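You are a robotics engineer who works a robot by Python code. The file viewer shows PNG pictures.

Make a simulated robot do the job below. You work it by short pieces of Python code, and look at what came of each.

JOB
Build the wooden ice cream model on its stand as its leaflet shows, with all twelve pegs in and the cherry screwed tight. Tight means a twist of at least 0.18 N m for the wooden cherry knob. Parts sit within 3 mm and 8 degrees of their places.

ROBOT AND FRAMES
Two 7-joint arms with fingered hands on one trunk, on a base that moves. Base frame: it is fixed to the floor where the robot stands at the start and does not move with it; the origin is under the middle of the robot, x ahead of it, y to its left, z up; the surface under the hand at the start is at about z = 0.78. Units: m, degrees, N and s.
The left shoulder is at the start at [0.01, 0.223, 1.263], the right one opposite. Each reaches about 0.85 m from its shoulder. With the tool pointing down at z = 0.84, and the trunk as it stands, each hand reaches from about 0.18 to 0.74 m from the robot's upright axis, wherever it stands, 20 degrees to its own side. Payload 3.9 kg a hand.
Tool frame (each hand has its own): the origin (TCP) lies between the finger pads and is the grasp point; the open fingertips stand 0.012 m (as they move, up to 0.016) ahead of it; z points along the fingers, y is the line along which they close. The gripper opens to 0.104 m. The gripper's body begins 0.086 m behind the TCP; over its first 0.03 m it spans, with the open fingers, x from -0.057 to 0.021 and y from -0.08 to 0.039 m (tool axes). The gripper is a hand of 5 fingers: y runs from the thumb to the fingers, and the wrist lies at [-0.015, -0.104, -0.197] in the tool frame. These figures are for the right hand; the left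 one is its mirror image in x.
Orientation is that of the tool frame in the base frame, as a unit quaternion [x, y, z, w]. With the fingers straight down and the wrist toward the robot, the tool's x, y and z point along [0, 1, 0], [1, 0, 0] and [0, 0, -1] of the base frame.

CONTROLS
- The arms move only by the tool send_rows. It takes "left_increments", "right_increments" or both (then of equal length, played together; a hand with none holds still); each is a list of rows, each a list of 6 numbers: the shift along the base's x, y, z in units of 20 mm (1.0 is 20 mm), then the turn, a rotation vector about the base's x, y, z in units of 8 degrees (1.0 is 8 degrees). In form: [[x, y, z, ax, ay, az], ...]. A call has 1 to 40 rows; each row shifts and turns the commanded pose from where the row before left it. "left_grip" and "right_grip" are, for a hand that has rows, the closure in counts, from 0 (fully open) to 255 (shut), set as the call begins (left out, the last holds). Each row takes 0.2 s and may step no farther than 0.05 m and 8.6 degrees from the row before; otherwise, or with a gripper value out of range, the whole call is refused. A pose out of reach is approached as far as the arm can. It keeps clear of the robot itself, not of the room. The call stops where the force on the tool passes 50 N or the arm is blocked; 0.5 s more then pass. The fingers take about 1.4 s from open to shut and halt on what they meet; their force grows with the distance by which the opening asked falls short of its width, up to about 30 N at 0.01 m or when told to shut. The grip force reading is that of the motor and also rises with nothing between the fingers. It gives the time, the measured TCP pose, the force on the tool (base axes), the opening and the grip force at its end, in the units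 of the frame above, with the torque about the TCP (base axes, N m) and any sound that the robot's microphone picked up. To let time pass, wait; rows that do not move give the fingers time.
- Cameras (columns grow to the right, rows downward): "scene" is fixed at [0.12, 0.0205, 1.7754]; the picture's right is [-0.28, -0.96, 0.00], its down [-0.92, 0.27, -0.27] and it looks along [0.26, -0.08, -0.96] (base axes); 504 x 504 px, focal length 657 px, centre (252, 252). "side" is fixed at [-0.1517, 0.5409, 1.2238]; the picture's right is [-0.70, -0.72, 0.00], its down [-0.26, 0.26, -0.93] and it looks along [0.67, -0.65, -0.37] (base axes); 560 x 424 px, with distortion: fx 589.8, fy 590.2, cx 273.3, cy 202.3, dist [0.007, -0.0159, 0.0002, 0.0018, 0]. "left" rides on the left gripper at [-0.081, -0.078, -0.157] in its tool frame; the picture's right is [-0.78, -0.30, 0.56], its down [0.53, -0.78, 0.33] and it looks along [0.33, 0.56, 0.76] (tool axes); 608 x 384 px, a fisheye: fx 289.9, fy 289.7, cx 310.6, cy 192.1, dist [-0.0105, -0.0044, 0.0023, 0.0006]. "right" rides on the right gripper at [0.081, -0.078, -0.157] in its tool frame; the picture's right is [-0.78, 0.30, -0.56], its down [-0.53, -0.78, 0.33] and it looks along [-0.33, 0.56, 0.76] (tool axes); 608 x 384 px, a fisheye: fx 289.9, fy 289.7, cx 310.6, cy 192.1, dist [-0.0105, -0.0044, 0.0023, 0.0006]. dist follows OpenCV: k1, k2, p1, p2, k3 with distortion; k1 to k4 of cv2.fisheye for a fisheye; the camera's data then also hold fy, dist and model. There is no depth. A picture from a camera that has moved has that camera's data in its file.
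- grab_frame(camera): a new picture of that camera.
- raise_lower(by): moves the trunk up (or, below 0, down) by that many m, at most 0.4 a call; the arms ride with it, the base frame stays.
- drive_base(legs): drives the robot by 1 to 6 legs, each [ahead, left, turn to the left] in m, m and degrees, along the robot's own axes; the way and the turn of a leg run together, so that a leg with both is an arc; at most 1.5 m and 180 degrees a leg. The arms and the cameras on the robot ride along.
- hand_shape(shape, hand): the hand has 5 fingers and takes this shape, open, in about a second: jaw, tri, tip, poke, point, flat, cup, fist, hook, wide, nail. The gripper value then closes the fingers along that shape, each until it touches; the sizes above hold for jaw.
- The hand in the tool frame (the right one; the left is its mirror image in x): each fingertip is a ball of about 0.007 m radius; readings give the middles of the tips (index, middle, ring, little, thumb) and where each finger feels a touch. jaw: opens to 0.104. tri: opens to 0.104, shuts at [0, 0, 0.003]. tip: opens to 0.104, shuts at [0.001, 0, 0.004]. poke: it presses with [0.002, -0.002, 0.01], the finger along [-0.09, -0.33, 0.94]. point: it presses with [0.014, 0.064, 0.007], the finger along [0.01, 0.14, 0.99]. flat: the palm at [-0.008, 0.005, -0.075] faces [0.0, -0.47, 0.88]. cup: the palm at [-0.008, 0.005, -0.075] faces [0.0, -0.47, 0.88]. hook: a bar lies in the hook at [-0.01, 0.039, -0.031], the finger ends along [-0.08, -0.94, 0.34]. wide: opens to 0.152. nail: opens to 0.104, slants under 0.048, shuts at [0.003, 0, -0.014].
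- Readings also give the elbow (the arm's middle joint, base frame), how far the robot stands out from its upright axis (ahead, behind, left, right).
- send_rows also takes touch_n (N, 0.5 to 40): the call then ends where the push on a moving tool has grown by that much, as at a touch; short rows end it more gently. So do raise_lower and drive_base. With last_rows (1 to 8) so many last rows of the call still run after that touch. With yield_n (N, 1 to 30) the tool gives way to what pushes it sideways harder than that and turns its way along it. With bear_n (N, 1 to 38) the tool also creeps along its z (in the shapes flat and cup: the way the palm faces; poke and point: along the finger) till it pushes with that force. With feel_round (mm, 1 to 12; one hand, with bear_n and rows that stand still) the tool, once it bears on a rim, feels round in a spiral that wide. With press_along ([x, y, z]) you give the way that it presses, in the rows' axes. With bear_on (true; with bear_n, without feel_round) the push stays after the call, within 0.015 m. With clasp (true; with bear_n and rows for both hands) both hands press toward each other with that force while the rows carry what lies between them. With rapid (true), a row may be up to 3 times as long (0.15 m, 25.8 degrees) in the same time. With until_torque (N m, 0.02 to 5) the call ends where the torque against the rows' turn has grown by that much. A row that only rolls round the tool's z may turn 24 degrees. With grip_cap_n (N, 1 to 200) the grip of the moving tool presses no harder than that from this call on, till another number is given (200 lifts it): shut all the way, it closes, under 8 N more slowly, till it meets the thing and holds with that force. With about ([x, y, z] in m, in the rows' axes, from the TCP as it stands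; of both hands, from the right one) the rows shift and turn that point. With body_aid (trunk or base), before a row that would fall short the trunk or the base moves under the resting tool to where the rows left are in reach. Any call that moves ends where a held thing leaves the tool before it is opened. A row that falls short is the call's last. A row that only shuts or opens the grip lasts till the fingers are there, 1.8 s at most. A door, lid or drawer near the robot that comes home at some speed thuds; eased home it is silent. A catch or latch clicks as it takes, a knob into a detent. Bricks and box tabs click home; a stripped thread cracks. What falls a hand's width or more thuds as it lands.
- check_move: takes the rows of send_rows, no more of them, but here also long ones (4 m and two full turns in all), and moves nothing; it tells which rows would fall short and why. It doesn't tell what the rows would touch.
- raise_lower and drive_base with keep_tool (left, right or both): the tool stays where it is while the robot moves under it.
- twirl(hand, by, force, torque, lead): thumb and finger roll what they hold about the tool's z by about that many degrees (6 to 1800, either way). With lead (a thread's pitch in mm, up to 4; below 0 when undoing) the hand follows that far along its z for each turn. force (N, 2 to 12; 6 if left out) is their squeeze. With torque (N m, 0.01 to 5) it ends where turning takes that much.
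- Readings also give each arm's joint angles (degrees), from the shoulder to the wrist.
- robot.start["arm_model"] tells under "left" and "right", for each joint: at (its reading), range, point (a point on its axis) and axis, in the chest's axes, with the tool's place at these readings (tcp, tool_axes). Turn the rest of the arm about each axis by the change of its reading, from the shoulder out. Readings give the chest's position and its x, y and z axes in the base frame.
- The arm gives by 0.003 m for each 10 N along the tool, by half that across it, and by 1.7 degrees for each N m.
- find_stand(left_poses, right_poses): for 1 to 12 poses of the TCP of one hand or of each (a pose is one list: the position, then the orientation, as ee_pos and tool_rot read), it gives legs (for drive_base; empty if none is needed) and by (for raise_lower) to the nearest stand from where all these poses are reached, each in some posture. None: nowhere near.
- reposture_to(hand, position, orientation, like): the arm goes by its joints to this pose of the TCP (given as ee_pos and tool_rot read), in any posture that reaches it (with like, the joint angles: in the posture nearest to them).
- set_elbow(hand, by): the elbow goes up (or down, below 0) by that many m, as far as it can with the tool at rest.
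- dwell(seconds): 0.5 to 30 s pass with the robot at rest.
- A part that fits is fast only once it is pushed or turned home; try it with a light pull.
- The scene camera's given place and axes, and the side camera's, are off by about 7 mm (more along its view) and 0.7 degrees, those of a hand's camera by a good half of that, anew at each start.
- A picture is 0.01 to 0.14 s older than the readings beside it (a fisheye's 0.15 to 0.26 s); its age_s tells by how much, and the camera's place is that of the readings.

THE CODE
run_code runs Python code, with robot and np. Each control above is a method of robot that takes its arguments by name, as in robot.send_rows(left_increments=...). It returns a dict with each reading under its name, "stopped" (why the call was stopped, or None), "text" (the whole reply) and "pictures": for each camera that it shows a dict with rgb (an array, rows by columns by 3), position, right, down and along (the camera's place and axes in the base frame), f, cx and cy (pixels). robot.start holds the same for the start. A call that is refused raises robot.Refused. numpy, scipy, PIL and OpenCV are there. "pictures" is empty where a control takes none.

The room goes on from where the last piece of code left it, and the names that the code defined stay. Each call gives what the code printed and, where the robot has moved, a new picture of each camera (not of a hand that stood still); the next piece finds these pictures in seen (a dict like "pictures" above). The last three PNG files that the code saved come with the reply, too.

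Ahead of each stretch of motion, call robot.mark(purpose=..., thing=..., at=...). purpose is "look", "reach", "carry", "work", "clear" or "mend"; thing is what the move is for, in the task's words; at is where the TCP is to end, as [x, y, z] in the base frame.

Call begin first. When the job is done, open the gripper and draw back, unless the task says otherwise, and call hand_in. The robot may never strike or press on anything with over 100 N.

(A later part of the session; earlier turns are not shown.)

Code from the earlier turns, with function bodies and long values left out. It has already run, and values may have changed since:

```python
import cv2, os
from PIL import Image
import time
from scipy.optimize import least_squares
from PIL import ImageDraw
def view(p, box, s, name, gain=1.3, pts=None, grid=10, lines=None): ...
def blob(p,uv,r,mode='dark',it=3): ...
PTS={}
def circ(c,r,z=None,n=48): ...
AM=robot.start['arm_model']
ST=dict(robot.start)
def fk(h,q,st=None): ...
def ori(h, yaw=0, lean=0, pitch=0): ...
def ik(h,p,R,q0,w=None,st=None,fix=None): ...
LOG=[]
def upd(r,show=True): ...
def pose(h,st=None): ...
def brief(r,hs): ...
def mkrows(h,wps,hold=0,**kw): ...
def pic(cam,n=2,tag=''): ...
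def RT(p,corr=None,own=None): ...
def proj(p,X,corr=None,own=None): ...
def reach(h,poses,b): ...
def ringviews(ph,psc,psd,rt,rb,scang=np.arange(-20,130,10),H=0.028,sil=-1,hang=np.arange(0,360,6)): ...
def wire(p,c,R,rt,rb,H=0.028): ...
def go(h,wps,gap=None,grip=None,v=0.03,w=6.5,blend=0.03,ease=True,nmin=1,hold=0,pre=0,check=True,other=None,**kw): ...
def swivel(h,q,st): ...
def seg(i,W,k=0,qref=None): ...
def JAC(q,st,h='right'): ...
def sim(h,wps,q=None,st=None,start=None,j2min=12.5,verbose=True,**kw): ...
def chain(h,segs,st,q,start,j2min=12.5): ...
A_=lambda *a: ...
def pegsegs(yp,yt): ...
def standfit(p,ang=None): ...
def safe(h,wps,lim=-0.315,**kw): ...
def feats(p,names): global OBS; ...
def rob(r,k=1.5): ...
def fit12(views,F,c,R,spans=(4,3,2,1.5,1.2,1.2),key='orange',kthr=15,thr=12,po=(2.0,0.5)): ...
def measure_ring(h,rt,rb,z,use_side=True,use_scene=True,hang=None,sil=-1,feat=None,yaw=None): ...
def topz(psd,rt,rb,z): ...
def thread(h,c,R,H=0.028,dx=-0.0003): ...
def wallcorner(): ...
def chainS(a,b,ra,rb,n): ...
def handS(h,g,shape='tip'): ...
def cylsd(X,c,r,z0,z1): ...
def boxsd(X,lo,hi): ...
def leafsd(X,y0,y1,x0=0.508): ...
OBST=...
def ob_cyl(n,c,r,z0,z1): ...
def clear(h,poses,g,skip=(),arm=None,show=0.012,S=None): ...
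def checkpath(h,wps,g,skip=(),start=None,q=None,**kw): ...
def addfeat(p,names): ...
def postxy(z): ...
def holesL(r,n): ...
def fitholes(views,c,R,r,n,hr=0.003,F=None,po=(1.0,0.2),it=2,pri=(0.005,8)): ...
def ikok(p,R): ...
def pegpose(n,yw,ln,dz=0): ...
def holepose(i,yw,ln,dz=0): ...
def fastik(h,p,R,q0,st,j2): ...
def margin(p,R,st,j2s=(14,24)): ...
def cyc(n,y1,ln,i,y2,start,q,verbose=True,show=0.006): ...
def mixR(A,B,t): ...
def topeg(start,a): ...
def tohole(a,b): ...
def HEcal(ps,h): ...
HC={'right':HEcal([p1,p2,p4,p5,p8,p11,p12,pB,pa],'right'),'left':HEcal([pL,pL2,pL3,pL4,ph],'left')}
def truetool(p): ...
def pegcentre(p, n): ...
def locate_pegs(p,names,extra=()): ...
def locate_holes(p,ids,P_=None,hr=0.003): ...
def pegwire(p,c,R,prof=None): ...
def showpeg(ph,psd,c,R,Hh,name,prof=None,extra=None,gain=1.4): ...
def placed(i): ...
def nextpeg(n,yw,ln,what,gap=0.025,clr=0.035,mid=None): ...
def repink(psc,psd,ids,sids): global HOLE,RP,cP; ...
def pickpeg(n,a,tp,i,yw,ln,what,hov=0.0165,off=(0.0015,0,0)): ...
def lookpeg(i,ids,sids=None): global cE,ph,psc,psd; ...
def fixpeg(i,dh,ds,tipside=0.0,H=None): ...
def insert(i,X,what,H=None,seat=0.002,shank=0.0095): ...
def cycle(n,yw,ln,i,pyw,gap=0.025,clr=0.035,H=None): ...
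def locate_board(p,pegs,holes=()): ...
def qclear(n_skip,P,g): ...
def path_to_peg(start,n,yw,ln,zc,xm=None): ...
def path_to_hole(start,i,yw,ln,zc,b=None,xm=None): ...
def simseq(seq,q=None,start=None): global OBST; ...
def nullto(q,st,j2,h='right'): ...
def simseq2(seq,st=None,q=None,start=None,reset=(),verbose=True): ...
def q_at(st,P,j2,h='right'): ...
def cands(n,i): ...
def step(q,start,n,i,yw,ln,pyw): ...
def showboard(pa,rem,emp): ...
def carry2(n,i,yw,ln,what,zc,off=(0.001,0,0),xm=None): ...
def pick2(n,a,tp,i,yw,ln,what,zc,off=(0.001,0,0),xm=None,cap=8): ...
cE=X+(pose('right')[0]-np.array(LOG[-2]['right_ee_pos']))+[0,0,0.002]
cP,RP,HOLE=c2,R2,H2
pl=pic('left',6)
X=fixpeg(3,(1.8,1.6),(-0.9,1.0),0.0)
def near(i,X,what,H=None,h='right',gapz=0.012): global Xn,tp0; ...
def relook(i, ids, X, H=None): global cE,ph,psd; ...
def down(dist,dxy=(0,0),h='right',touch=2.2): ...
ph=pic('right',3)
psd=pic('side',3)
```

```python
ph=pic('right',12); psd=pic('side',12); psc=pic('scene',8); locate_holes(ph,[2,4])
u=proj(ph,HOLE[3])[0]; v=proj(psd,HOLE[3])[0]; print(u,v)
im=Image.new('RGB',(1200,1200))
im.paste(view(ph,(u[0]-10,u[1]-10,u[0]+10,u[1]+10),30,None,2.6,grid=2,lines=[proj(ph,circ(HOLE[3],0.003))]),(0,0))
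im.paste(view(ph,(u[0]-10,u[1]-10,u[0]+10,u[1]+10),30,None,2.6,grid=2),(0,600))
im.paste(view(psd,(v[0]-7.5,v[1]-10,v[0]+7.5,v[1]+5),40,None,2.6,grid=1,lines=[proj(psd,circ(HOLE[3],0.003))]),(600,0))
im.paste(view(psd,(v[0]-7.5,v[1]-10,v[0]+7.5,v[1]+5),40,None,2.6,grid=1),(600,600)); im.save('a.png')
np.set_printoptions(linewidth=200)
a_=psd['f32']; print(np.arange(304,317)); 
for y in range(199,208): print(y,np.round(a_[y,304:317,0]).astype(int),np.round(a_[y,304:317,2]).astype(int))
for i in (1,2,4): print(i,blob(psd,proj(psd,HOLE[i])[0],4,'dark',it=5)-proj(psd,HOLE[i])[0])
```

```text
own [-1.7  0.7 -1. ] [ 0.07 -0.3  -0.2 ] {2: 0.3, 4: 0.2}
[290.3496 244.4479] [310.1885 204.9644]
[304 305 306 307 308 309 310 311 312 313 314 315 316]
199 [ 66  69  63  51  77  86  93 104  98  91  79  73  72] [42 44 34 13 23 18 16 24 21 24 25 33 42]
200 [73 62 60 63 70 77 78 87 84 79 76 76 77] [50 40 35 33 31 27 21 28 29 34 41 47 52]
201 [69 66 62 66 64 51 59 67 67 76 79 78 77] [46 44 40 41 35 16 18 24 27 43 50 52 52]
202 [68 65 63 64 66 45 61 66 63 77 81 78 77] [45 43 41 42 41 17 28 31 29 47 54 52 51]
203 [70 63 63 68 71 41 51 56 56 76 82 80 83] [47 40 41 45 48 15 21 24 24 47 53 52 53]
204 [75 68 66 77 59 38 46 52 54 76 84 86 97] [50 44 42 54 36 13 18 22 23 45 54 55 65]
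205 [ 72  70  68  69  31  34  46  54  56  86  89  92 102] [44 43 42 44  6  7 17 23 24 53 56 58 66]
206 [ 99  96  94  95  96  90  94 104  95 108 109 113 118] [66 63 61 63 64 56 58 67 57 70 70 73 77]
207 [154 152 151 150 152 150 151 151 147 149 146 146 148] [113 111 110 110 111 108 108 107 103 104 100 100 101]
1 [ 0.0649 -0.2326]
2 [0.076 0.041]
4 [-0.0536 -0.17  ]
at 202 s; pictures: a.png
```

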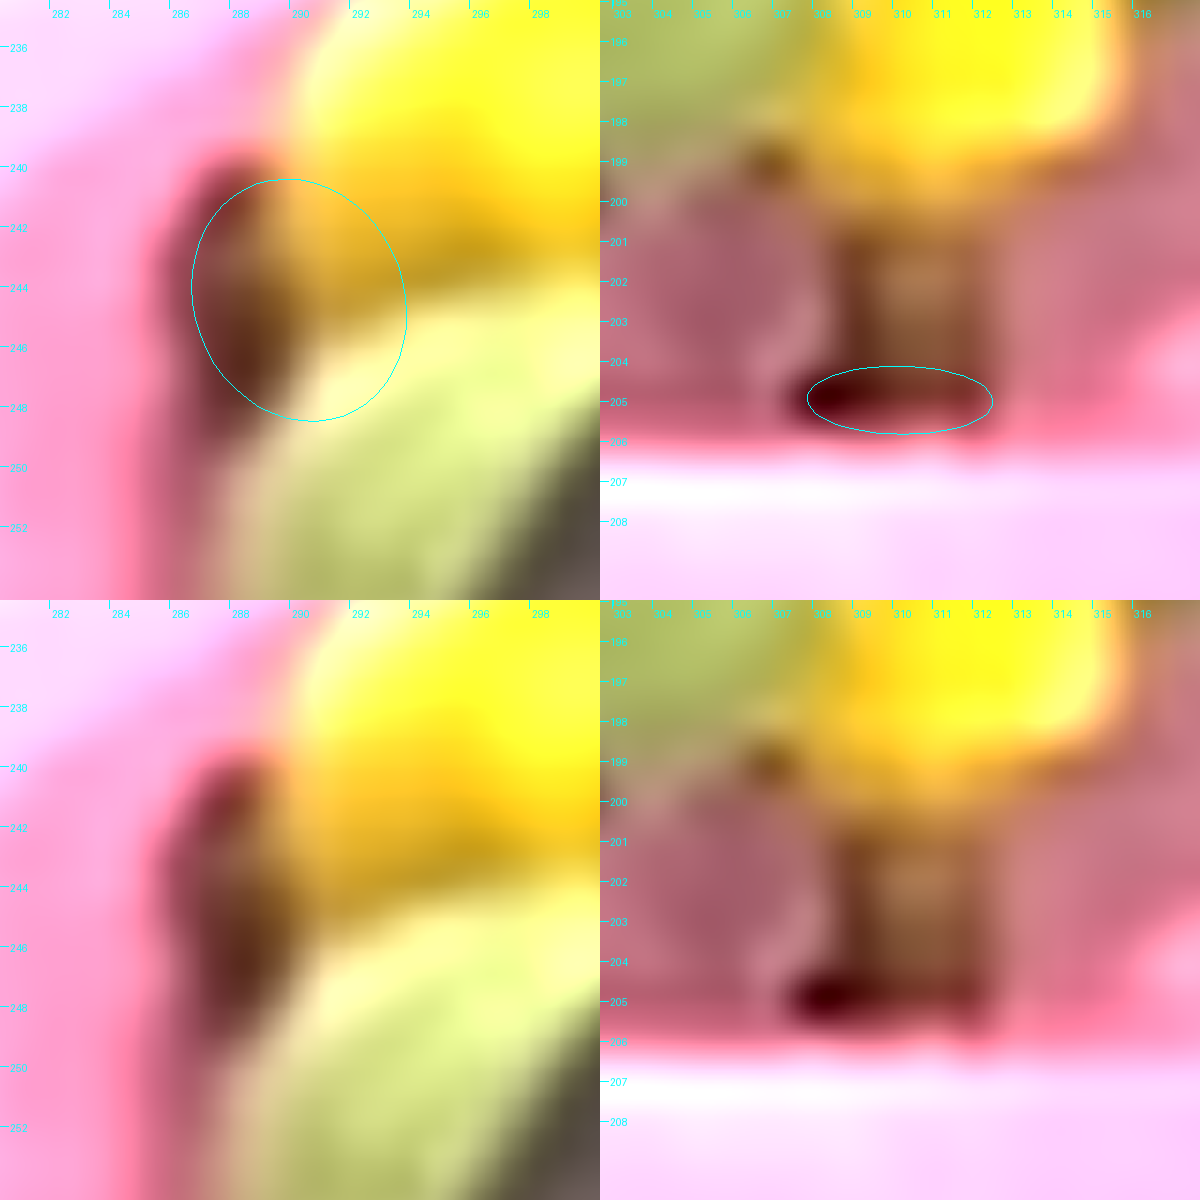

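```python
pc,Rc=pose('right')
r=go('right',[(pc+[0.00045,0.00035,0.0004],Rc)],v=0.002,ease=False,hold=1,check=False)
psd=pic('side',8); a_=psd['f32']
for y in range(201,207): print(y,np.round(a_[y,304:317,0]).astype(int),np.round(a_[y,304:317,2]).astype(int))
r=down(0.0095)
ph=pic('right',3); psd=pic('side',3); locate_holes(ph,[2,4])
showpeg(ph,psd,HOLE[3]+[0,0,0.002],np.eye(3),HOLE[3],'a.png')
```

```text
t 202.1 right [0.3335 0.0155 0.9631] yaw/lean/pitch [81.62 -0.1  -0.24] F [0.9, -0.9, -0.3] T [0.01, -0.03, -0.01] gap 0.0076 gf 4.9 
   q [24.7, 34.0, -22.3, 115.7, 71.5, -91.3, -37.3] elbow [0.1096, -0.2423, 1.0254] stopped None
   > right_touch: [[0.0002, 0.006, 0.0044], -, -, -, [0.0, -0.0071, 0.0027]]
   > right joints allow a turn about the tool's z of: [120.0, -170.0]
   > stops so far: 1
201 [74 73 72 71 50 55 58 66 76 82 81 81 81] [49 48 47 44 20 23 24 32 45 54 54 54 54]
202 [73 72 71 71 42 50 52 58 73 84 84 83 87] [47 47 46 46 16 22 22 28 44 56 56 55 57]
203 [ 74  69  74  71  38  37  40  48  70  85  86  90 104] [48 44 50 47 14 12 14 21 42 56 56 58 71]
204 [ 77  74  73  79  52  32  36  46  70  94  99 104 114] [50 48 47 55 30 10 13 20 42 63 66 69 78]
205 [ 76  74  75  78  32  28  38  38  47  92 103 107 114] [48 46 46 52  8  4 13 10 17 58 67 69 74]
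206 [101  98 100  99 100  95  96  98  96 116 120 122 126] [67 64 66 66 68 63 63 63 59 76 79 80 82]
t 203.1 right [0.332  0.0159 0.9616] yaw/lean/pitch [81.62 -0.1  -0.24] F [-0.2, -1.4, 0.0] T [-0.01, -0.01, 0.0] gap 0.0073 gf 5.1 
   q [24.6, 34.0, -22.3, 115.6, 71.4, -91.2, -37.5] elbow [0.1056, -0.2422, 1.0215] stopped stopped in row 2 (right hand): the force on the tool changed by as much as was asked; the commanded pose now lies on the row's line, as far along as the tool got
   > right_touch: [[0.0008, 0.0067, 0.0044], -, -, -, [0.0005, -0.0043, 0.003]]
   > right joints allow a turn about the tool's z of: [120.0, -170.0]
   > stops so far: 1
   > stopped in row 2 (right hand): the force on the tool changed by as much as was asked; the commanded pose now lies on the row's line, as far along as the tool got
went [-1.5  0.4 -1.5] of 9.5
own [-1.9  0.2 -1.7] [-0.02 -0.12  0.04] {2: 0.1, 4: 0.1}
at 203 s; pictures: scene, side, a.png
```

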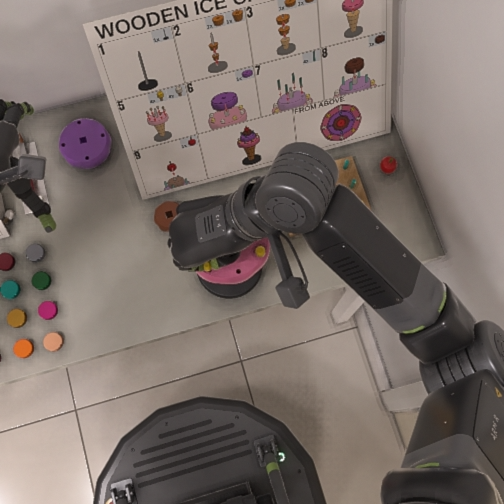

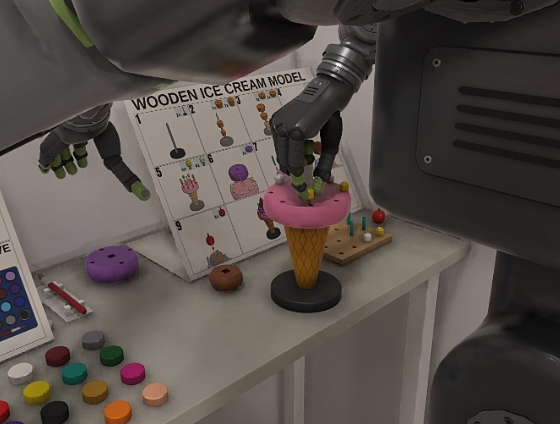

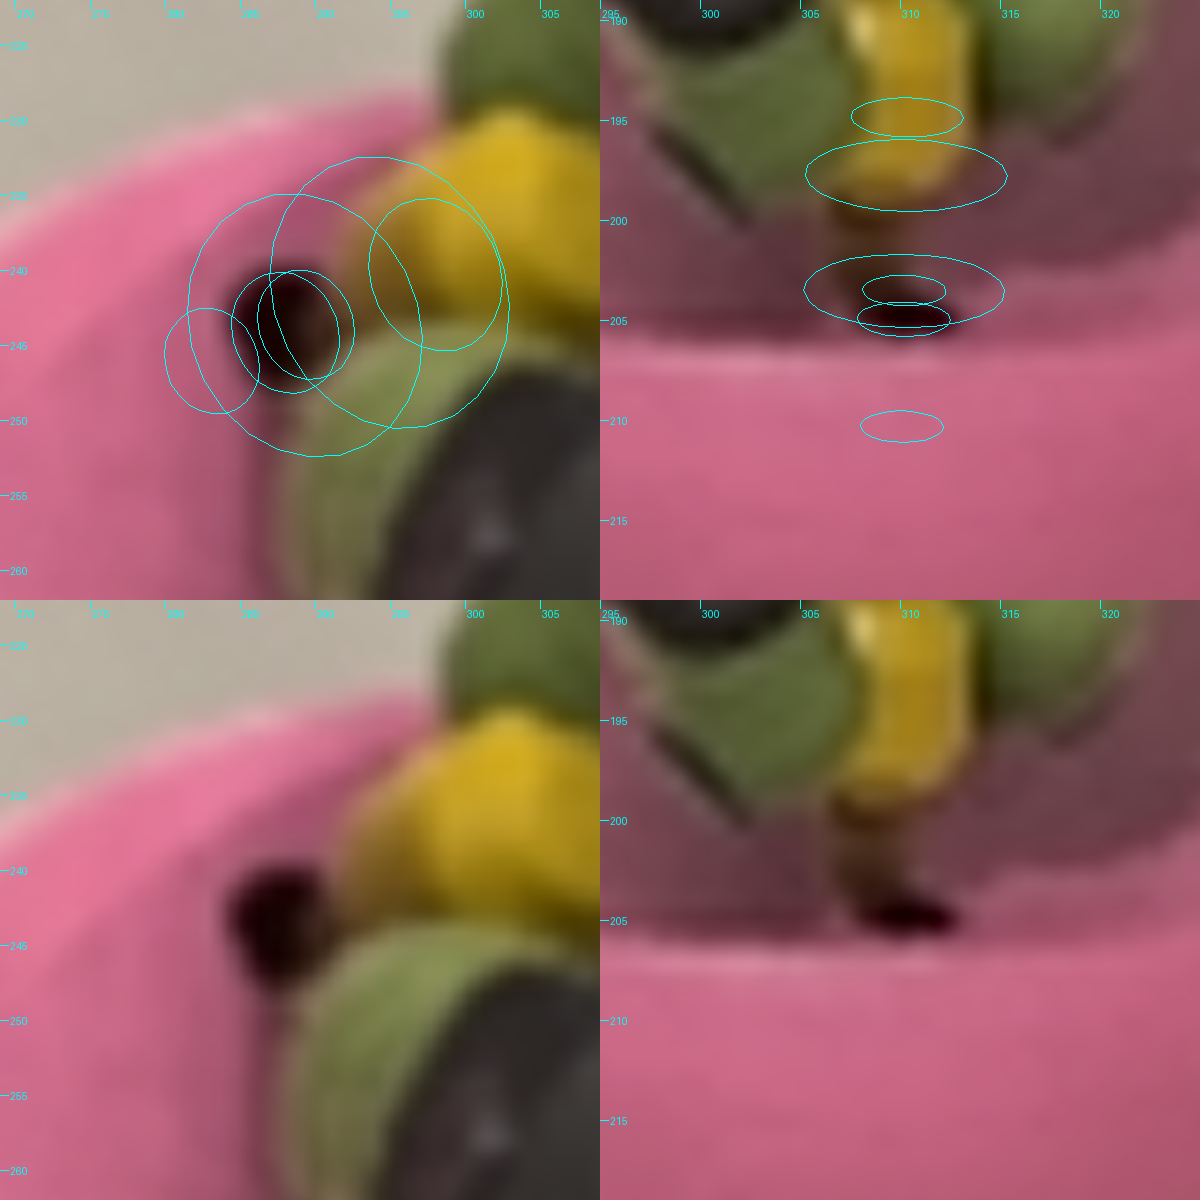

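```python
ph=pic('right',12); psd=pic('side',12); psc=pic('scene',8); locate_holes(ph,[2,4])
cE=HOLE[3]+[0.002,0.0005,0.0098]
showpeg(ph,psd,cE,np.eye(3),HOLE[3],'a.png',gain=1.8)
view(psc,(190,245,230,285),20,'b.png',1.5,grid=5,lines=pegwire(psc,cE,np.eye(3)))
for l in LOG:
    if 'right_ee_pos' in l and 118<l.get('t',0)<141: print(l['t'],l['right_ee_pos'],l['right_ft_force'],l['right_finger_gap'],l['right_grasp_force'],str(l['stopped'])[:30],l.get('right_touch'))
```

```text
own [-1.9  0.2 -1.7] [-0.02 -0.12  0.04] {2: 0.1, 4: 0.1}
118.2 [0.3344, -0.0556, 0.9756] [1.4, -1.3, -0.5] 0.0103 3.9 None [[0.0014, 0.005, 0.0033], None, None, None, [0.0015, -0.0079, 0.0029]]
119.8 [0.335, -0.0589, 0.9615] [0.8, -0.4, 0.0] 0.0103 4.1 None [[0.0016, 0.005, 0.0043], None, None, None, [0.0018, -0.0085, 0.0034]]
121.8 [0.3351, -0.0593, 0.9509] [0.7, 0.6, 1.1] 0.0112 5.1 stopped in row 8 (right hand): [[0.0008, 0.0054, 0.0047], None, None, None, [0.002, -0.0086, 0.0018]]
123.9 [0.3367, -0.0614, 0.9503] [0.1, 0.1, 2.1] 0.0101 8.2 stopped in row 8 (right hand): [[0.0019, 0.0047, 0.0049], None, None, None, [0.0021, -0.0079, 0.003]]
125.4 [0.3365, -0.0603, 0.954] [1.0, -1.0, 0.6] 0.0077 3.5 None [[0.0018, 0.0052, 0.0042], None, None, None, [0.0028, -0.0084, 0.0037]]
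126.6 [0.3359, -0.0614, 0.9501] [0.5, -0.4, 1.3] 0.0101 4.2 stopped in row 2 (right hand): [[0.0008, 0.0056, 0.0036], None, None, None, [0.0021, -0.0077, 0.0027]]
131.2 [0.4702, -0.175, 0.8322] [0.1, -0.3, 0.4] 0.026 0.1 None None
132.7 [0.4691, -0.1771, 0.8047] [0.6, -0.2, -0.3] 0.026 0.2 None [None, None, None, None, [-0.0059, -0.0223, 0.0105]]
134.2 [0.4691, -0.1771, 0.8046] [0.2, -0.5, 0.6] 0.0107 4.1 None [[0.0014, 0.0047, 0.0048], None, None, None, [0.0012, -0.0076, 0.0033]]
137.6 [0.3742, -0.0711, 0.9676] [-0.2, -0.2, -0.9] 0.0086 3.7 None [[0.0021, 0.0047, 0.0043], None, None, None, [0.0011, -0.0079, 0.0022]]
139.5 [0.3758, -0.072, 0.9522] [0.2, -0.5, 2.5] 0.0086 4.9 None [[0.0024, 0.0051, 0.0045], None, None, None, [-0.0021, -0.0106, 0.0064]]
at 203 s; pictures: a.png, b.png
```

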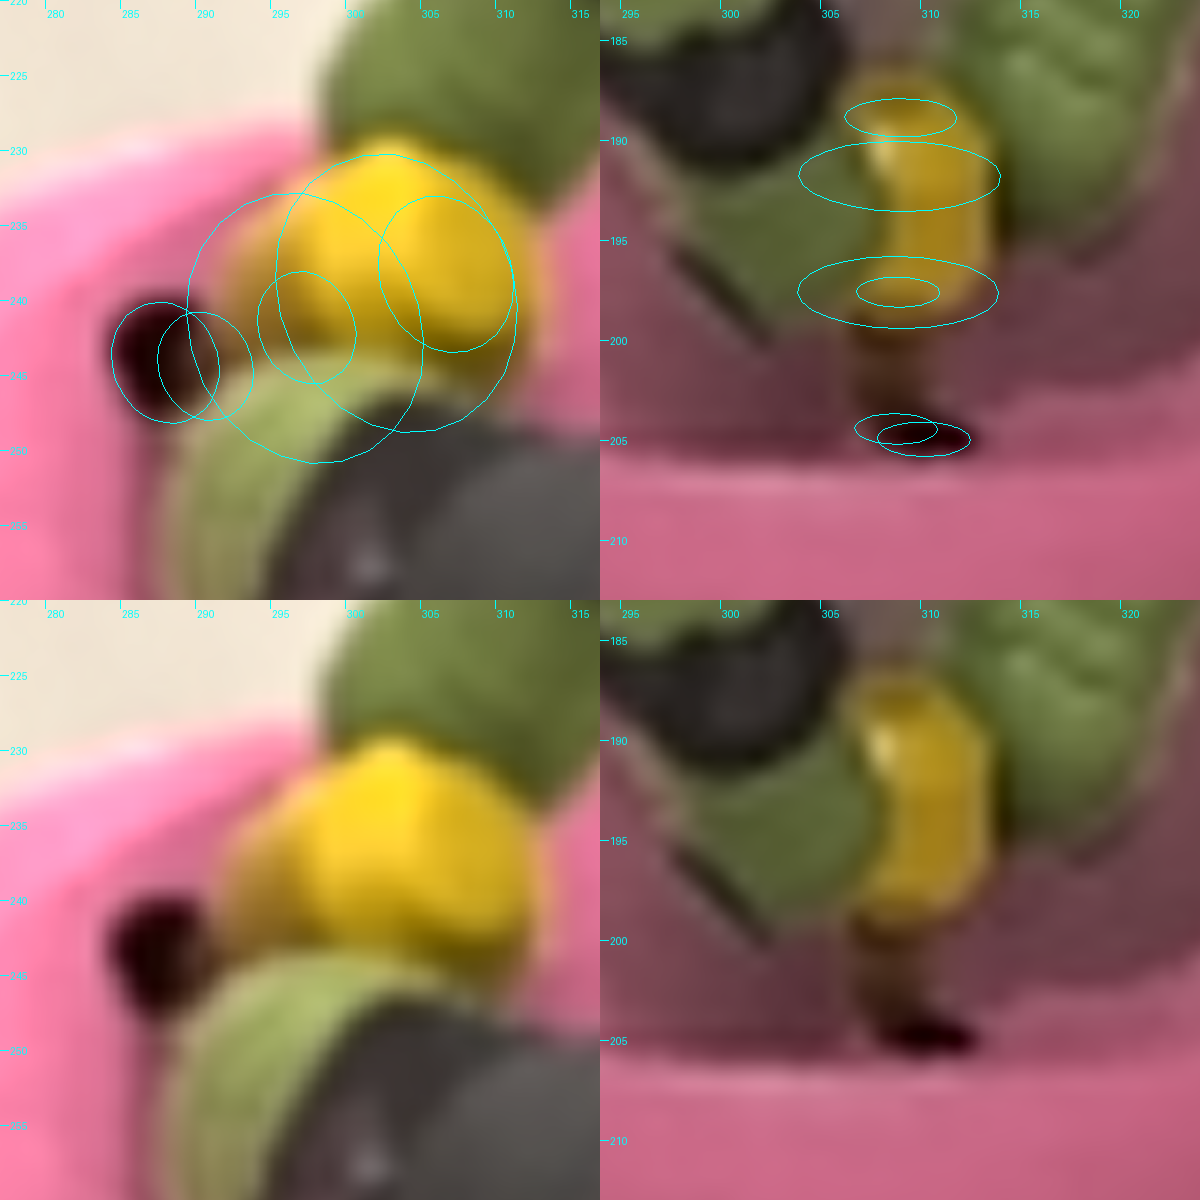

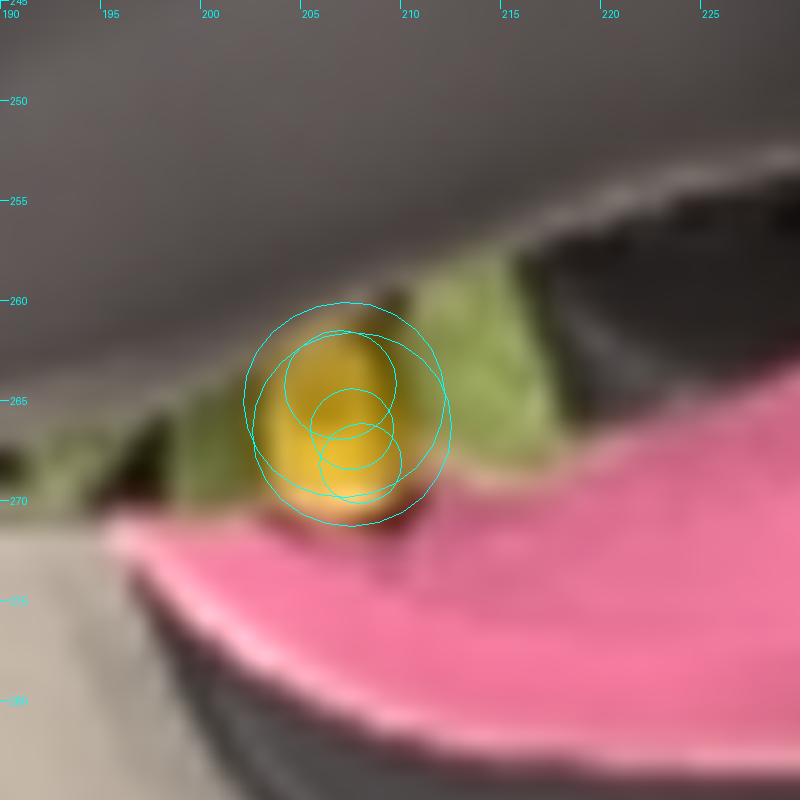

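```python
X=fixpeg(3,(1.8,-0.7),(-0.2,-0.9),0.0); Xy3=X.copy()
print(ST['left_joint angles'],pose('left')[0],ST['left_shape'])
Rh,th=HC['left']
def campose(p,R,h='left'): Rh,th=HC[h]; return R@Rh,p+R@th
def pix(p,R,Xs,h='left'):
    Rc,tc=campose(p,R,h); v=(np.atleast_2d(Xs)-tc)@Rc; r=np.hypot(v[:,0],v[:,1]); t=np.arctan2(r,v[:,2]); return np.stack([310.6+289.9*t*v[:,0]/r,192.1+289.7*t*v[:,1]/r],1)
print(pix(*pose('left'),PTS['br']),proj(pl,PTS['br']))
ob_cyl('pots',(0.41,0.27),0.0,0,0); OBST['pots']=lambda X:boxsd(X,(0.33,0.235,0.77),(0.5,0.62,0.793))
SL,NL=handS('left',0.03)
tg=np.array([HOLE[1],HOLE[3],HOLE[4],HOLE[0]+[-0.02,0,0.03],HOLE[6]+[0,0.02,0.03]]); sidec=RT(psd)[1]
def score(x,show=False):
    p=x[:3]; R=ori('left',*x[3:]); Rc,tc=campose(p,R); U=pix(p,R,tg); v=tc-cP; el=np.degrees(np.arcsin(v[2]/np.linalg.norm(v))); az=np.degrees(np.arctan2(v[1],v[0])); d=np.linalg.norm(v)
    X=SL[:,:3]@R.T+p; cl=min((f(X)-SL[:,3]).min() for f in OBST.values()); ko=(cylsd(X,cP,0.105,0.93,1.25)-SL[:,3]).min()
    q,e=ik('left',p,R,ST['left_joint angles']); lo,hi=np.array(AM['left']['range']).T; mg=np.minimum(q-lo,hi-q).min()
    r=[max(0,U[:,0].max()-590)*0.2,max(0,390-U[:,0].min())*0.2,max(0,U[:,1].max()-365)*0.2,max(0,20-U[:,1].min())*0.2,(el-23)*0.3,(az-65)*0.12,(d-0.18)*40,max(0,0.02-cl)*1000,max(0,0.01-ko)*1000,e*2,max(0,18-mg)*0.3]
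    if show: print(np.round(x,3),'el,az,d',round(el),round(az),round(d,3),'cl',round(cl,3),round(ko,3),'q',np.round(q),'U',np.round(U).tolist(),'cam',np.round(tc,3))
    return np.array(r)
t0=time.time()
for x0 in ([0.46,0.11,0.86,0,50,0],[0.48,0.13,0.9,-30,50,-10],[0.48,0.12,0.98,-70,10,-60]):
    s=least_squares(score,x0,x_scale=[0.01]*3+[3]*3,diff_step=None,max_nfev=25,jac='2-point'); score(s.x,True); print(round(s.cost,1),time.time()-t0)
```

```text
peg - hole [ 2.41  0.86 11.24] [-0.1  0.  -0.2 -0.2]
[60.4, 27.1, -69.6, 91.9, 38.6, -63.8, 69.3] [0.5187 0.1892 0.9598] wide
[[473.7236 269.3792]] [[473.5777 268.5276]]
[  0.463   0.053   0.839 -11.248  54.447  10.395] el,az,d 24 70 0.189 cl 0.02 0.047 q [ 39.  12. -60.  66.  71. -31.  37.] U [[498.0, 254.0], [547.0, 365.0], [569.0, 343.0], [565.0, 213.0], [590.0, 236.0]] cam [0.426 0.144 1.015]
0.3 27.968616485595703
[  0.482   0.07    0.866 -28.279  44.912  -8.785] el,az,d 24 77 0.212 cl 0.02 0.056 q [ 38.   9. -46.  62.  82. -40.  -8.] U [[488.0, 190.0], [579.0, 251.0], [590.0, 228.0], [523.0, 132.0], [557.0, 139.0]] cam [0.411 0.17  1.026]
2.0 62.53382992744446
[  0.513  -0.014   0.959 -76.552  13.104 -47.394] el,az,d 23 72 0.2 cl 0.048 0.028 q [  67.   -6. -100.   22.    8.   58.   73.] U [[491.0, 224.0], [591.0, 169.0], [574.0, 149.0], [464.0, 156.0], [486.0, 133.0]] cam [0.425 0.157 1.016]
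0.8 71.04727244377136
at 203 s; pictures: none, as the robot has not moved
```

```python
def segdist(a,b,c,d,n=25):
    A=a+np.linspace(0,1,n)[:,None]*(b-a); B=c+np.linspace(0,1,80)[:,None]*(d-c); return np.linalg.norm(A[:,None]-B[None],axis=2).min()
def los(h,q,st=None,T=None):
    pts=fk(h,q,st or ST)[2]; T=cP if T is None else T
    return round(segdist(pts[1],pts[3],sidec,T),3),round(segdist(pts[3],pts[5],sidec,T),3)
print('now',los('left',ST['left_joint angles']))
for x in ([0.465,0.06,0.85,-15,58,8],[0.47,0.065,0.855,-20,55,0],[0.475,0.06,0.87,-30,52,-5],[0.5,0.02,0.93,-60,30,-35]):
    x=np.array(x,float); score(x,True); P_=(x[:3],ori('left',*x[3:]))
    wps=[(A_(0.475,0.13,0.91),mixR(pose('left')[1],P_[1],0.6)),P_]
    q,o=checkpath('left',wps,0.03,blend=0.02); print(los('left',q),robot.check_move(left_increments=mkrows('left',wps))['text'])
```

```text
now (np.float64(0.099), np.float64(0.257))
[  0.465   0.06    0.85  -15.     58.      8.   ] el,az,d 22 72 0.209 cl 0.022 0.049 q [ 36.  10. -50.  64.  79. -36.  21.] U [[490.0, 247.0], [541.0, 342.0], [558.0, 324.0], [546.0, 207.0], [570.0, 227.0]] cam [0.429 0.165 1.018]
sim end q [ 42.  14. -64.  64.  90. -28.  22.] elbow [0.201 0.445 1.031] | min elbow edge y 0.376 at x 0.20 min wrist y 0.253 limit margin [108  37  78  52  74  52 103]
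   clear: ('leaflet', 22)
(np.float64(0.074), np.float64(0.205)) every row is in reach
left fingertips at the last pose, as now bent (base frame): [[0.549, 0.048, 0.852], [0.55, 0.056, 0.836], [0.551, 0.067, 0.824], [0.551, 0.096, 0.82], [0.389, 0.094, 0.87]]
[  0.47    0.065   0.855 -20.     55.      0.   ] el,az,d 22 75 0.213 cl 0.021 0.054 q [ 35.   9. -45.  62.  82. -39.   5.] U [[490.0, 218.0], [559.0, 302.0], [573.0, 283.0], [537.0, 172.0], [564.0, 188.0]] cam [0.419 0.172 1.017]
sim end q [ 43.  14. -64.  62.  99. -28.   4.] elbow [0.203 0.445 1.034] | min elbow edge y 0.377 at x 0.20 min wrist y 0.261 limit margin [109  37  76  52  65  53 103]
   clear: ('leaflet', 21)
(np.float64(0.075), np.float64(0.206)) every row is in reach
left fingertips at the last pose, as now bent (base frame): [[0.551, 0.046, 0.869], [0.555, 0.053, 0.854], [0.559, 0.064, 0.842], [0.562, 0.093, 0.839], [0.396, 0.106, 0.864]]
[  0.475   0.06    0.87  -30.     52.     -5.   ] el,az,d 24 73 0.221 cl 0.012 0.047 q [ 38.   4. -39.  55.  85. -49. -12.] U [[473.0, 210.0], [552.0, 272.0], [562.0, 250.0], [510.0, 156.0], [539.0, 164.0]] cam [0.427 0.174 1.028]
sim end q [ 45.  11. -60.  55. 106. -38. -13.] elbow [0.216 0.425 1.042] | min elbow edge y 0.355 at x 0.22 min wrist y 0.259 limit margin [110  34  76  52  58  53 103]
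   clear: ('leaflet', 12)
(np.float64(0.078), np.float64(0.197)) every row is in reach
left fingertips at the last pose, as now bent (base frame): [[0.55, 0.027, 0.891], [0.556, 0.034, 0.877], [0.564, 0.044, 0.865], [0.572, 0.072, 0.863], [0.408, 0.113, 0.872]]
[  0.5    0.02   0.93 -60.    30.   -35.  ] el,az,d 25 75 0.22 cl 0.034 0.024 q [ 47.  -7. -25.  38.  92. -63. -65.] U [[457.0, 215.0], [558.0, 200.0], [552.0, 176.0], [452.0, 149.0], [479.0, 133.0]] cam [0.419 0.174 1.031]
sim end q [ 53.   1. -56.  38. 125. -52. -69.] elbow [0.247 0.369 1.077] | min elbow edge y 0.297 at x 0.25 min wrist y 0.231 limit margin [110  24  62  36  39  54 103]
   clear: ('leaflet', 34)
(np.float64(0.089), np.float64(0.175)) every row is in reach
left fingertips at the last pose, as now bent (base frame): [[0.532, -0.029, 0.991], [0.547, -0.028, 0.983], [0.563, -0.023, 0.978], [0.58, 0.0, 0.982], [0.469, 0.091, 0.893]]
at 203 s; pictures: scene, side
```

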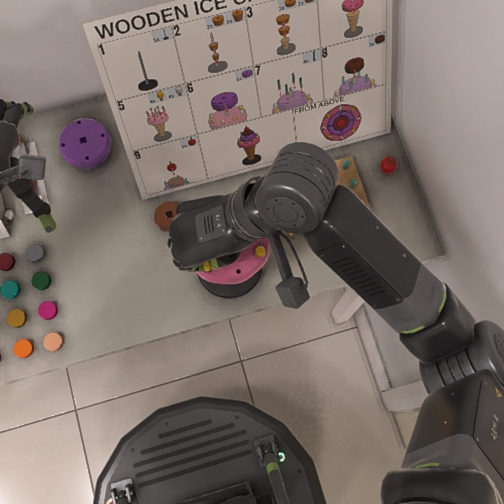

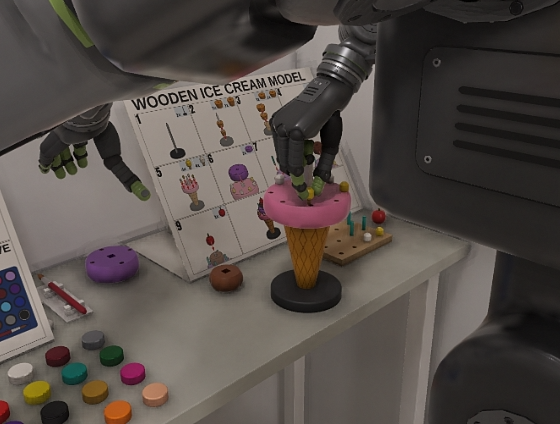

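```python
LV=(A_(0.47,0.068,0.858),ori('left',-20,55,0))
robot.mark(purpose='look',thing='yellow peg',at=list(LV[0]))
r=upd(robot.hand_shape(shape='tip',hand='left'),False); brief(r,['left','right'])
wps=[(A_(0.475,0.135,0.915),mixR(pose('left')[1],LV[1],0.6)),LV]
pc,Rc=pose('right')
r=go('left',wps,gap=0.022,v=0.02,blend=0.02,pre=1,hold=3,other=dict(wps=[(pc+[-0.0005,-0.0002,0.002],Rc),(pc+[-0.0024,-0.00086,0.002],Rc)],v=0.001,nmin=1,blend=0.0005))
pl=pic('left',8); view(pl,(430,130,608,384),4,'b.png',1.3,pts=proj(pl,np.array(HOLE)),grid=20)
```

```text
t 204.0 left [0.5185 0.1894 0.9599] yaw/lean/pitch [-0.09 17.98  0.07] F [0.0, -0.8, 0.2] T [0.03, 0.04, 0.03] gap 0.0926 gf 0.0 
   q [60.4, 27.1, -69.6, 91.9, 38.6, -63.8, 69.3] elbow [0.242, 0.5152, 1.1207] stopped None
t 204.0 right [0.3318 0.0158 0.9618] yaw/lean/pitch [81.63 -0.21 -0.25] F [-0.3, 0.9, 0.0] T [-0.01, 0.02, 0.02] gap 0.0072 gf 4.6 
   q [24.6, 34.1, -22.3, 115.6, 71.4, -91.2, -37.5] elbow [0.1056, -0.2422, 1.0215] stopped None
   > right_touch: [[0.0003, 0.0079, 0.0034], -, -, -, [0.0, -0.0049, 0.0026]]
   > stops so far: 1
t 209.4 left [0.4691 0.0683 0.8591] yaw/lean/pitch [-20.07  55.2    0.26] F [0.6, 1.0, -0.5] T [-0.01, 0.0, -0.02] gap 0.0225 gf 0.1 
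   q [42.4, 15.0, -62.3, 63.5, 96.9, -29.4, 5.8] elbow [0.2013, 0.4472, 1.0329] stopped None
t 209.4 right [0.3294 0.0139 0.963 ] yaw/lean/pitch [81.74 -0.21 -0.25] F [0.8, 0.4, -0.3] T [0.03, 0.02, 0.03] gap 0.008 gf 4.8 
   q [24.4, 34.3, -22.2, 116.3, 71.6, -91.3, -37.1] elbow [0.1058, -0.2403, 1.0207] stopped None
   > left_mean force: [-0.21, 0.02, 0.09]
   > right_mean force: [-0.15, 0.29, 0.22]
   > right_touch: [[0.0016, 0.0067, 0.0036], -, -, -, [0.0017, -0.0053, 0.0029]]
   > left joints allow a turn about the tool's z of: [0.0, 0.0]
   > right joints allow a turn about the tool's z of: [100.0, -170.0]
   > stops so far: 1
at 209 s; pictures: scene, left, side, b.png
```

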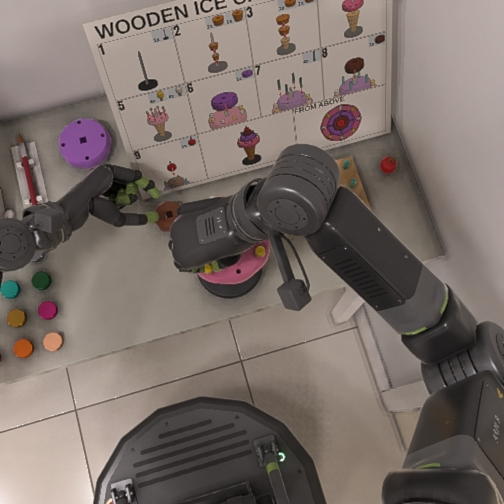

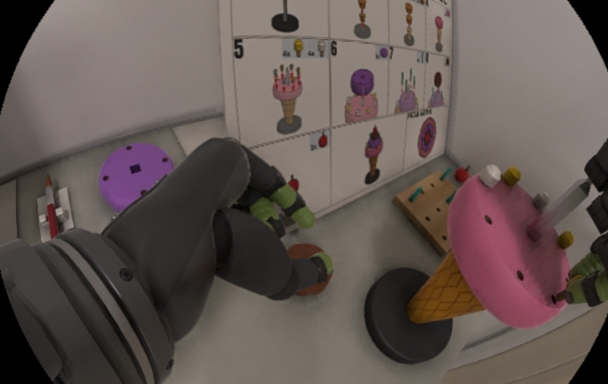

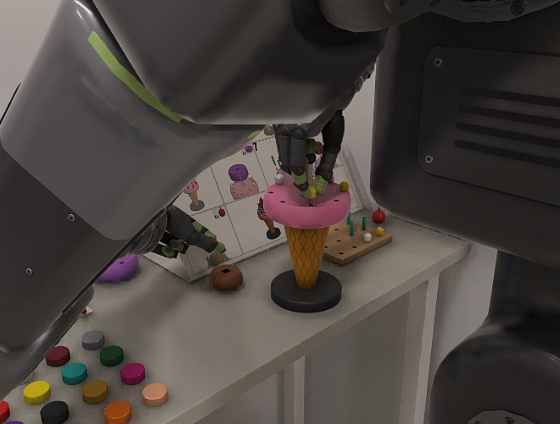

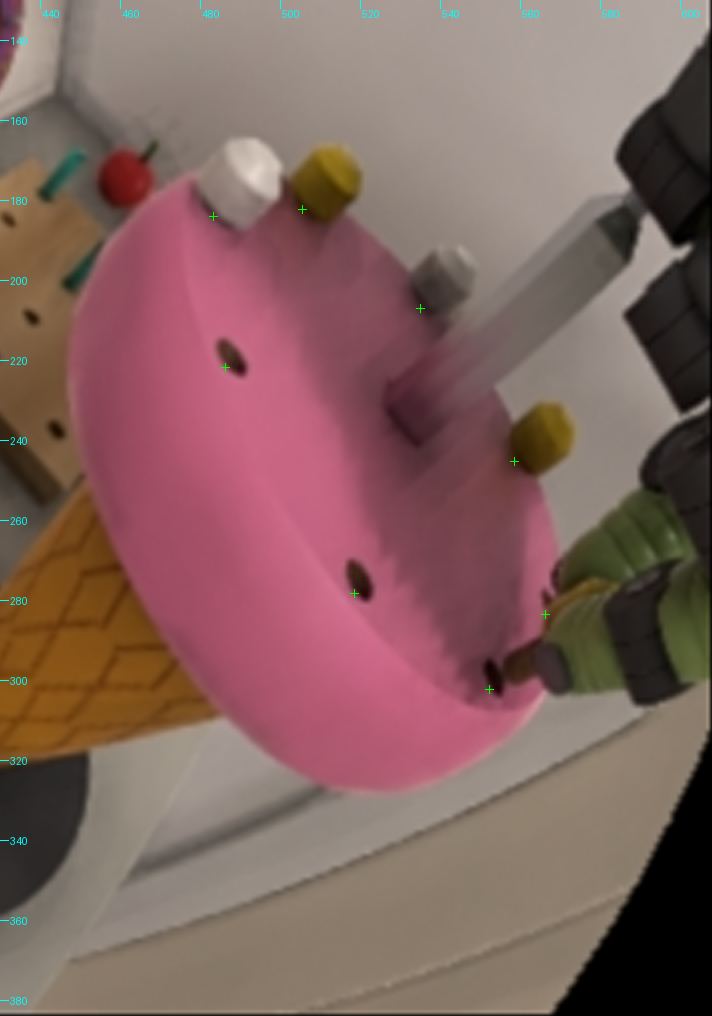

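```python
def rect(p,H,w=9,z0=-4,z1=14,s=33,gain=2.0,marks=(-3,3)):
    R,t=RT(p); v=H-t; e=np.array([v[1],-v[0],0]); e/=np.linalg.norm(e)
    S,Z=np.meshgrid(np.arange(-w*s,w*s)/s,z1-np.arange((z1-z0)*s)/s); P_=H+(S[...,None]*e+Z[...,None]*A_(0,0,1))/1e3
    U=proj(p,P_.reshape(-1,3)).reshape(S.shape+(2,)).astype(np.float32)
    o=cv2.remap(p['f32'].astype(np.float32),U[...,0],U[...,1],cv2.INTER_CUBIC); im=Image.fromarray(np.clip(o*gain,0,255).astype(np.uint8)); d=ImageDraw.Draw(im)
    for k in range(-w+1,w): d.line([((k+w)*s,0),((k+w)*s,8)],fill=(0,255,255)); d.text(((k+w)*s+2,8),str(k),fill=(0,255,255))
    for k in range(z0+1,z1): d.line([(0,(z1-k)*s),(8,(z1-k)*s)],fill=(0,255,255)); d.text((10,(z1-k)*s-5),str(k),fill=(0,255,255))
    for m in marks+(0,):
        for y in range(0,im.size[1],12): d.point([((m+w)*s,y),((m+w)*s,y+1)],fill=(0,255,255))
    return im,o,e,s,w,z1
def prof(o,s,w,z1,z,dz=0.6): return o[int((z1-z-dz)*s):int((z1-z+dz)*s)].mean(0)
def sideviews(H,gl=2.4,gs=2.0,name='a.png',**kw):
    global EL,ES,OL,OS
    i1,OL,EL,s,w,z1=rect(pl,H,gain=gl,**kw); i2,OS,ES,_,_,_=rect(psd,H,gain=gs,**kw)
    im=Image.new('RGB',(i1.size[0]*2+6,i1.size[1])); im.paste(i1,(0,0)); im.paste(i2,(i1.size[0]+6,0)); im.save(name); print('left e',np.round(EL,2),'side e',np.round(ES,2))
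psd=pic('side',10); pl=pic('left',10); ph=pic('right',6)
locate_holes(pl,[1,2,3]); print([np.round(blob(psd,proj(psd,HOLE[i])[0],4,'dark',it=5)-proj(psd,HOLE[i])[0],2) for i in (1,2,3,4)])
sideviews(HOLE[3])
```

```text
own [-1.4  0.8 -1.1] [-0.05 -0.05  0.19] {1: 0.1, 2: 0.1, 3: 2.8}
[array([ 0.06, -0.23]), array([-0.08,  0.08]), array([-0.09, -2.15]), array([-0.15, -0.35])]
left e [-0.87  0.49  0.  ] side e [-0.74 -0.67  0.  ]
at 209 s; pictures: a.png
```

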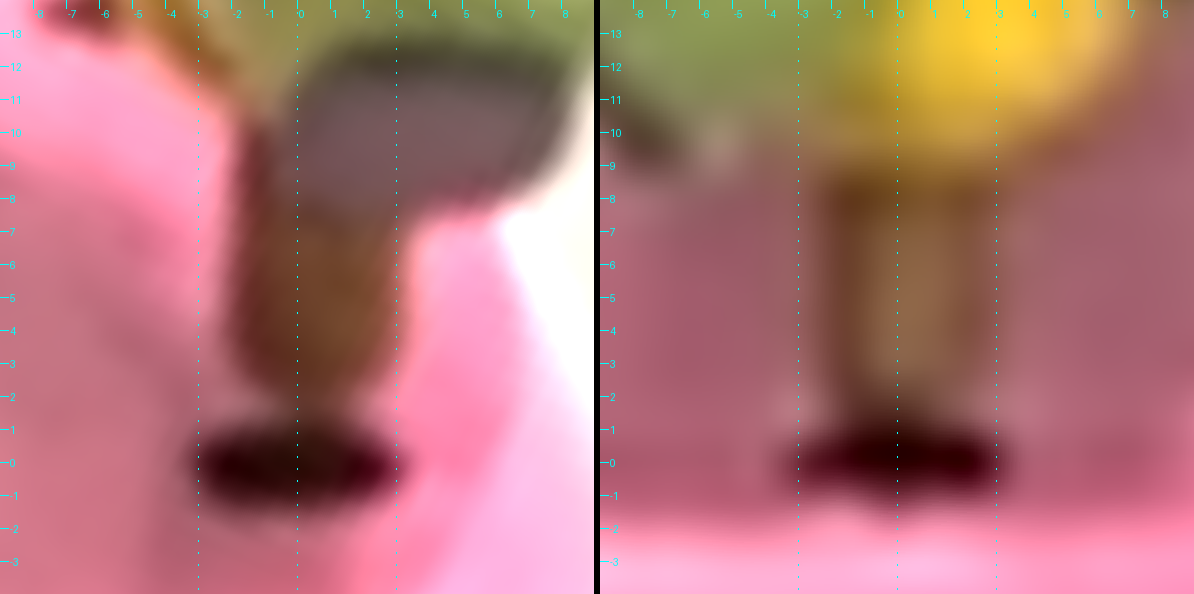

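```python
from scipy.ndimage import gaussian_filter1d
def edges(o,z,ch=(0.3,0,0.7),s=33,w=9,z1=14,dz=0.6,c0=0,half=2.7):
    f=prof(o,s,w,z1,z,dz)@np.array(ch); g=gaussian_filter1d(f,4,order=1); x=np.arange(len(f))/s-w
    def pk(sign,a,b):
        m=(x>a)&(x<b); gg=np.clip(sign*g[m],0,None); gg=np.clip(gg-0.5*gg.max(),0,None); return (gg*x[m]).sum()/gg.sum()
    l=pk(-1,c0-half-1.8,c0-half+1.8); r=pk(1,c0+half-1.8,c0+half+1.8); return round((l+r)/2,2),round(r-l,2)
def tipoff(zs=(4,6),hole=True,ch=(0.3,0,0.7)):
    for nm,o in (('left',OL),('side',OS)): print(nm,[(z,)+tuple(map(float,edges(o,z,ch))) for z in zs],'hole',tuple(map(float,edges(o,-0.2,(1,0,0),dz=0.4,half=3))) if hole else '')
def solve2(l,s): return np.linalg.solve(np.array([EL[:2],ES[:2]]),[l,s])
tipoff((3.5,5,6.5))
def nudge(d,h='right',hold=2):
    pc,Rc=pose(h); r=upd(robot.send_rows(**{h+'_increments':[[d[0]/20,d[1]/20,d[2]/20,0,0,0]]+[[0.]*6]*hold}),False); print('t',r['t'],'F',r[h+'_ft_force'],r.get(h+'_mean force'),'gf',r[h+'_grasp_force'],r['stopped'])
def look2(H,ids=None,**kw):
    global pl,psd
    own=pl.get('own'); psd=pic('side',10); pl2=pic('left',10)
    # the left camera stands still: keep its place from the last fix, refine on free holes
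    pl=pl2; pl['own']=own
    if ids: locate_holes(pl,ids)
    sideviews(H,**kw)
d=solve2(0.4,0.3); print(d)
robot.mark(purpose='work',thing='yellow peg',at=list(pose('right')[0]+[0,0,-0.01]))
nudge([-d[0],-d[1],-1.0]); look2(HOLE[3],[1,2]); tipoff((2.5,4,5.5))
```

```text
left [(3.5, 0.54, 5.22), (5, 0.57, 5.48), (6.5, 0.68, 5.51)] hole (-0.01, 6.16)
side [(3.5, 0.3, 5.4), (5, 0.34, 5.51), (6.5, 0.28, 5.38)] hole (-0.1, 6.27)
[-0.4383  0.0352]
t 210.0 F [0.1, -0.2, 0.7] [0.06, -0.26, 0.37] gf 5.2 None
own [-1.2  1.  -0.9] [-0.08 -0.04  0.06] {1: 0.1, 2: 0.1}
left e [-0.87  0.49  0.  ] side e [-0.74 -0.67  0.  ]
left [(2.5, 1.32, 4.83), (4, 1.42, 5.36), (5.5, 1.43, 5.45)] hole (-0.1, 6.04)
side [(2.5, 0.14, 4.85), (4, 0.33, 5.46), (5.5, 0.29, 5.37)] hole (-0.11, 6.31)
at 210 s; pictures: scene, side, a.png
```

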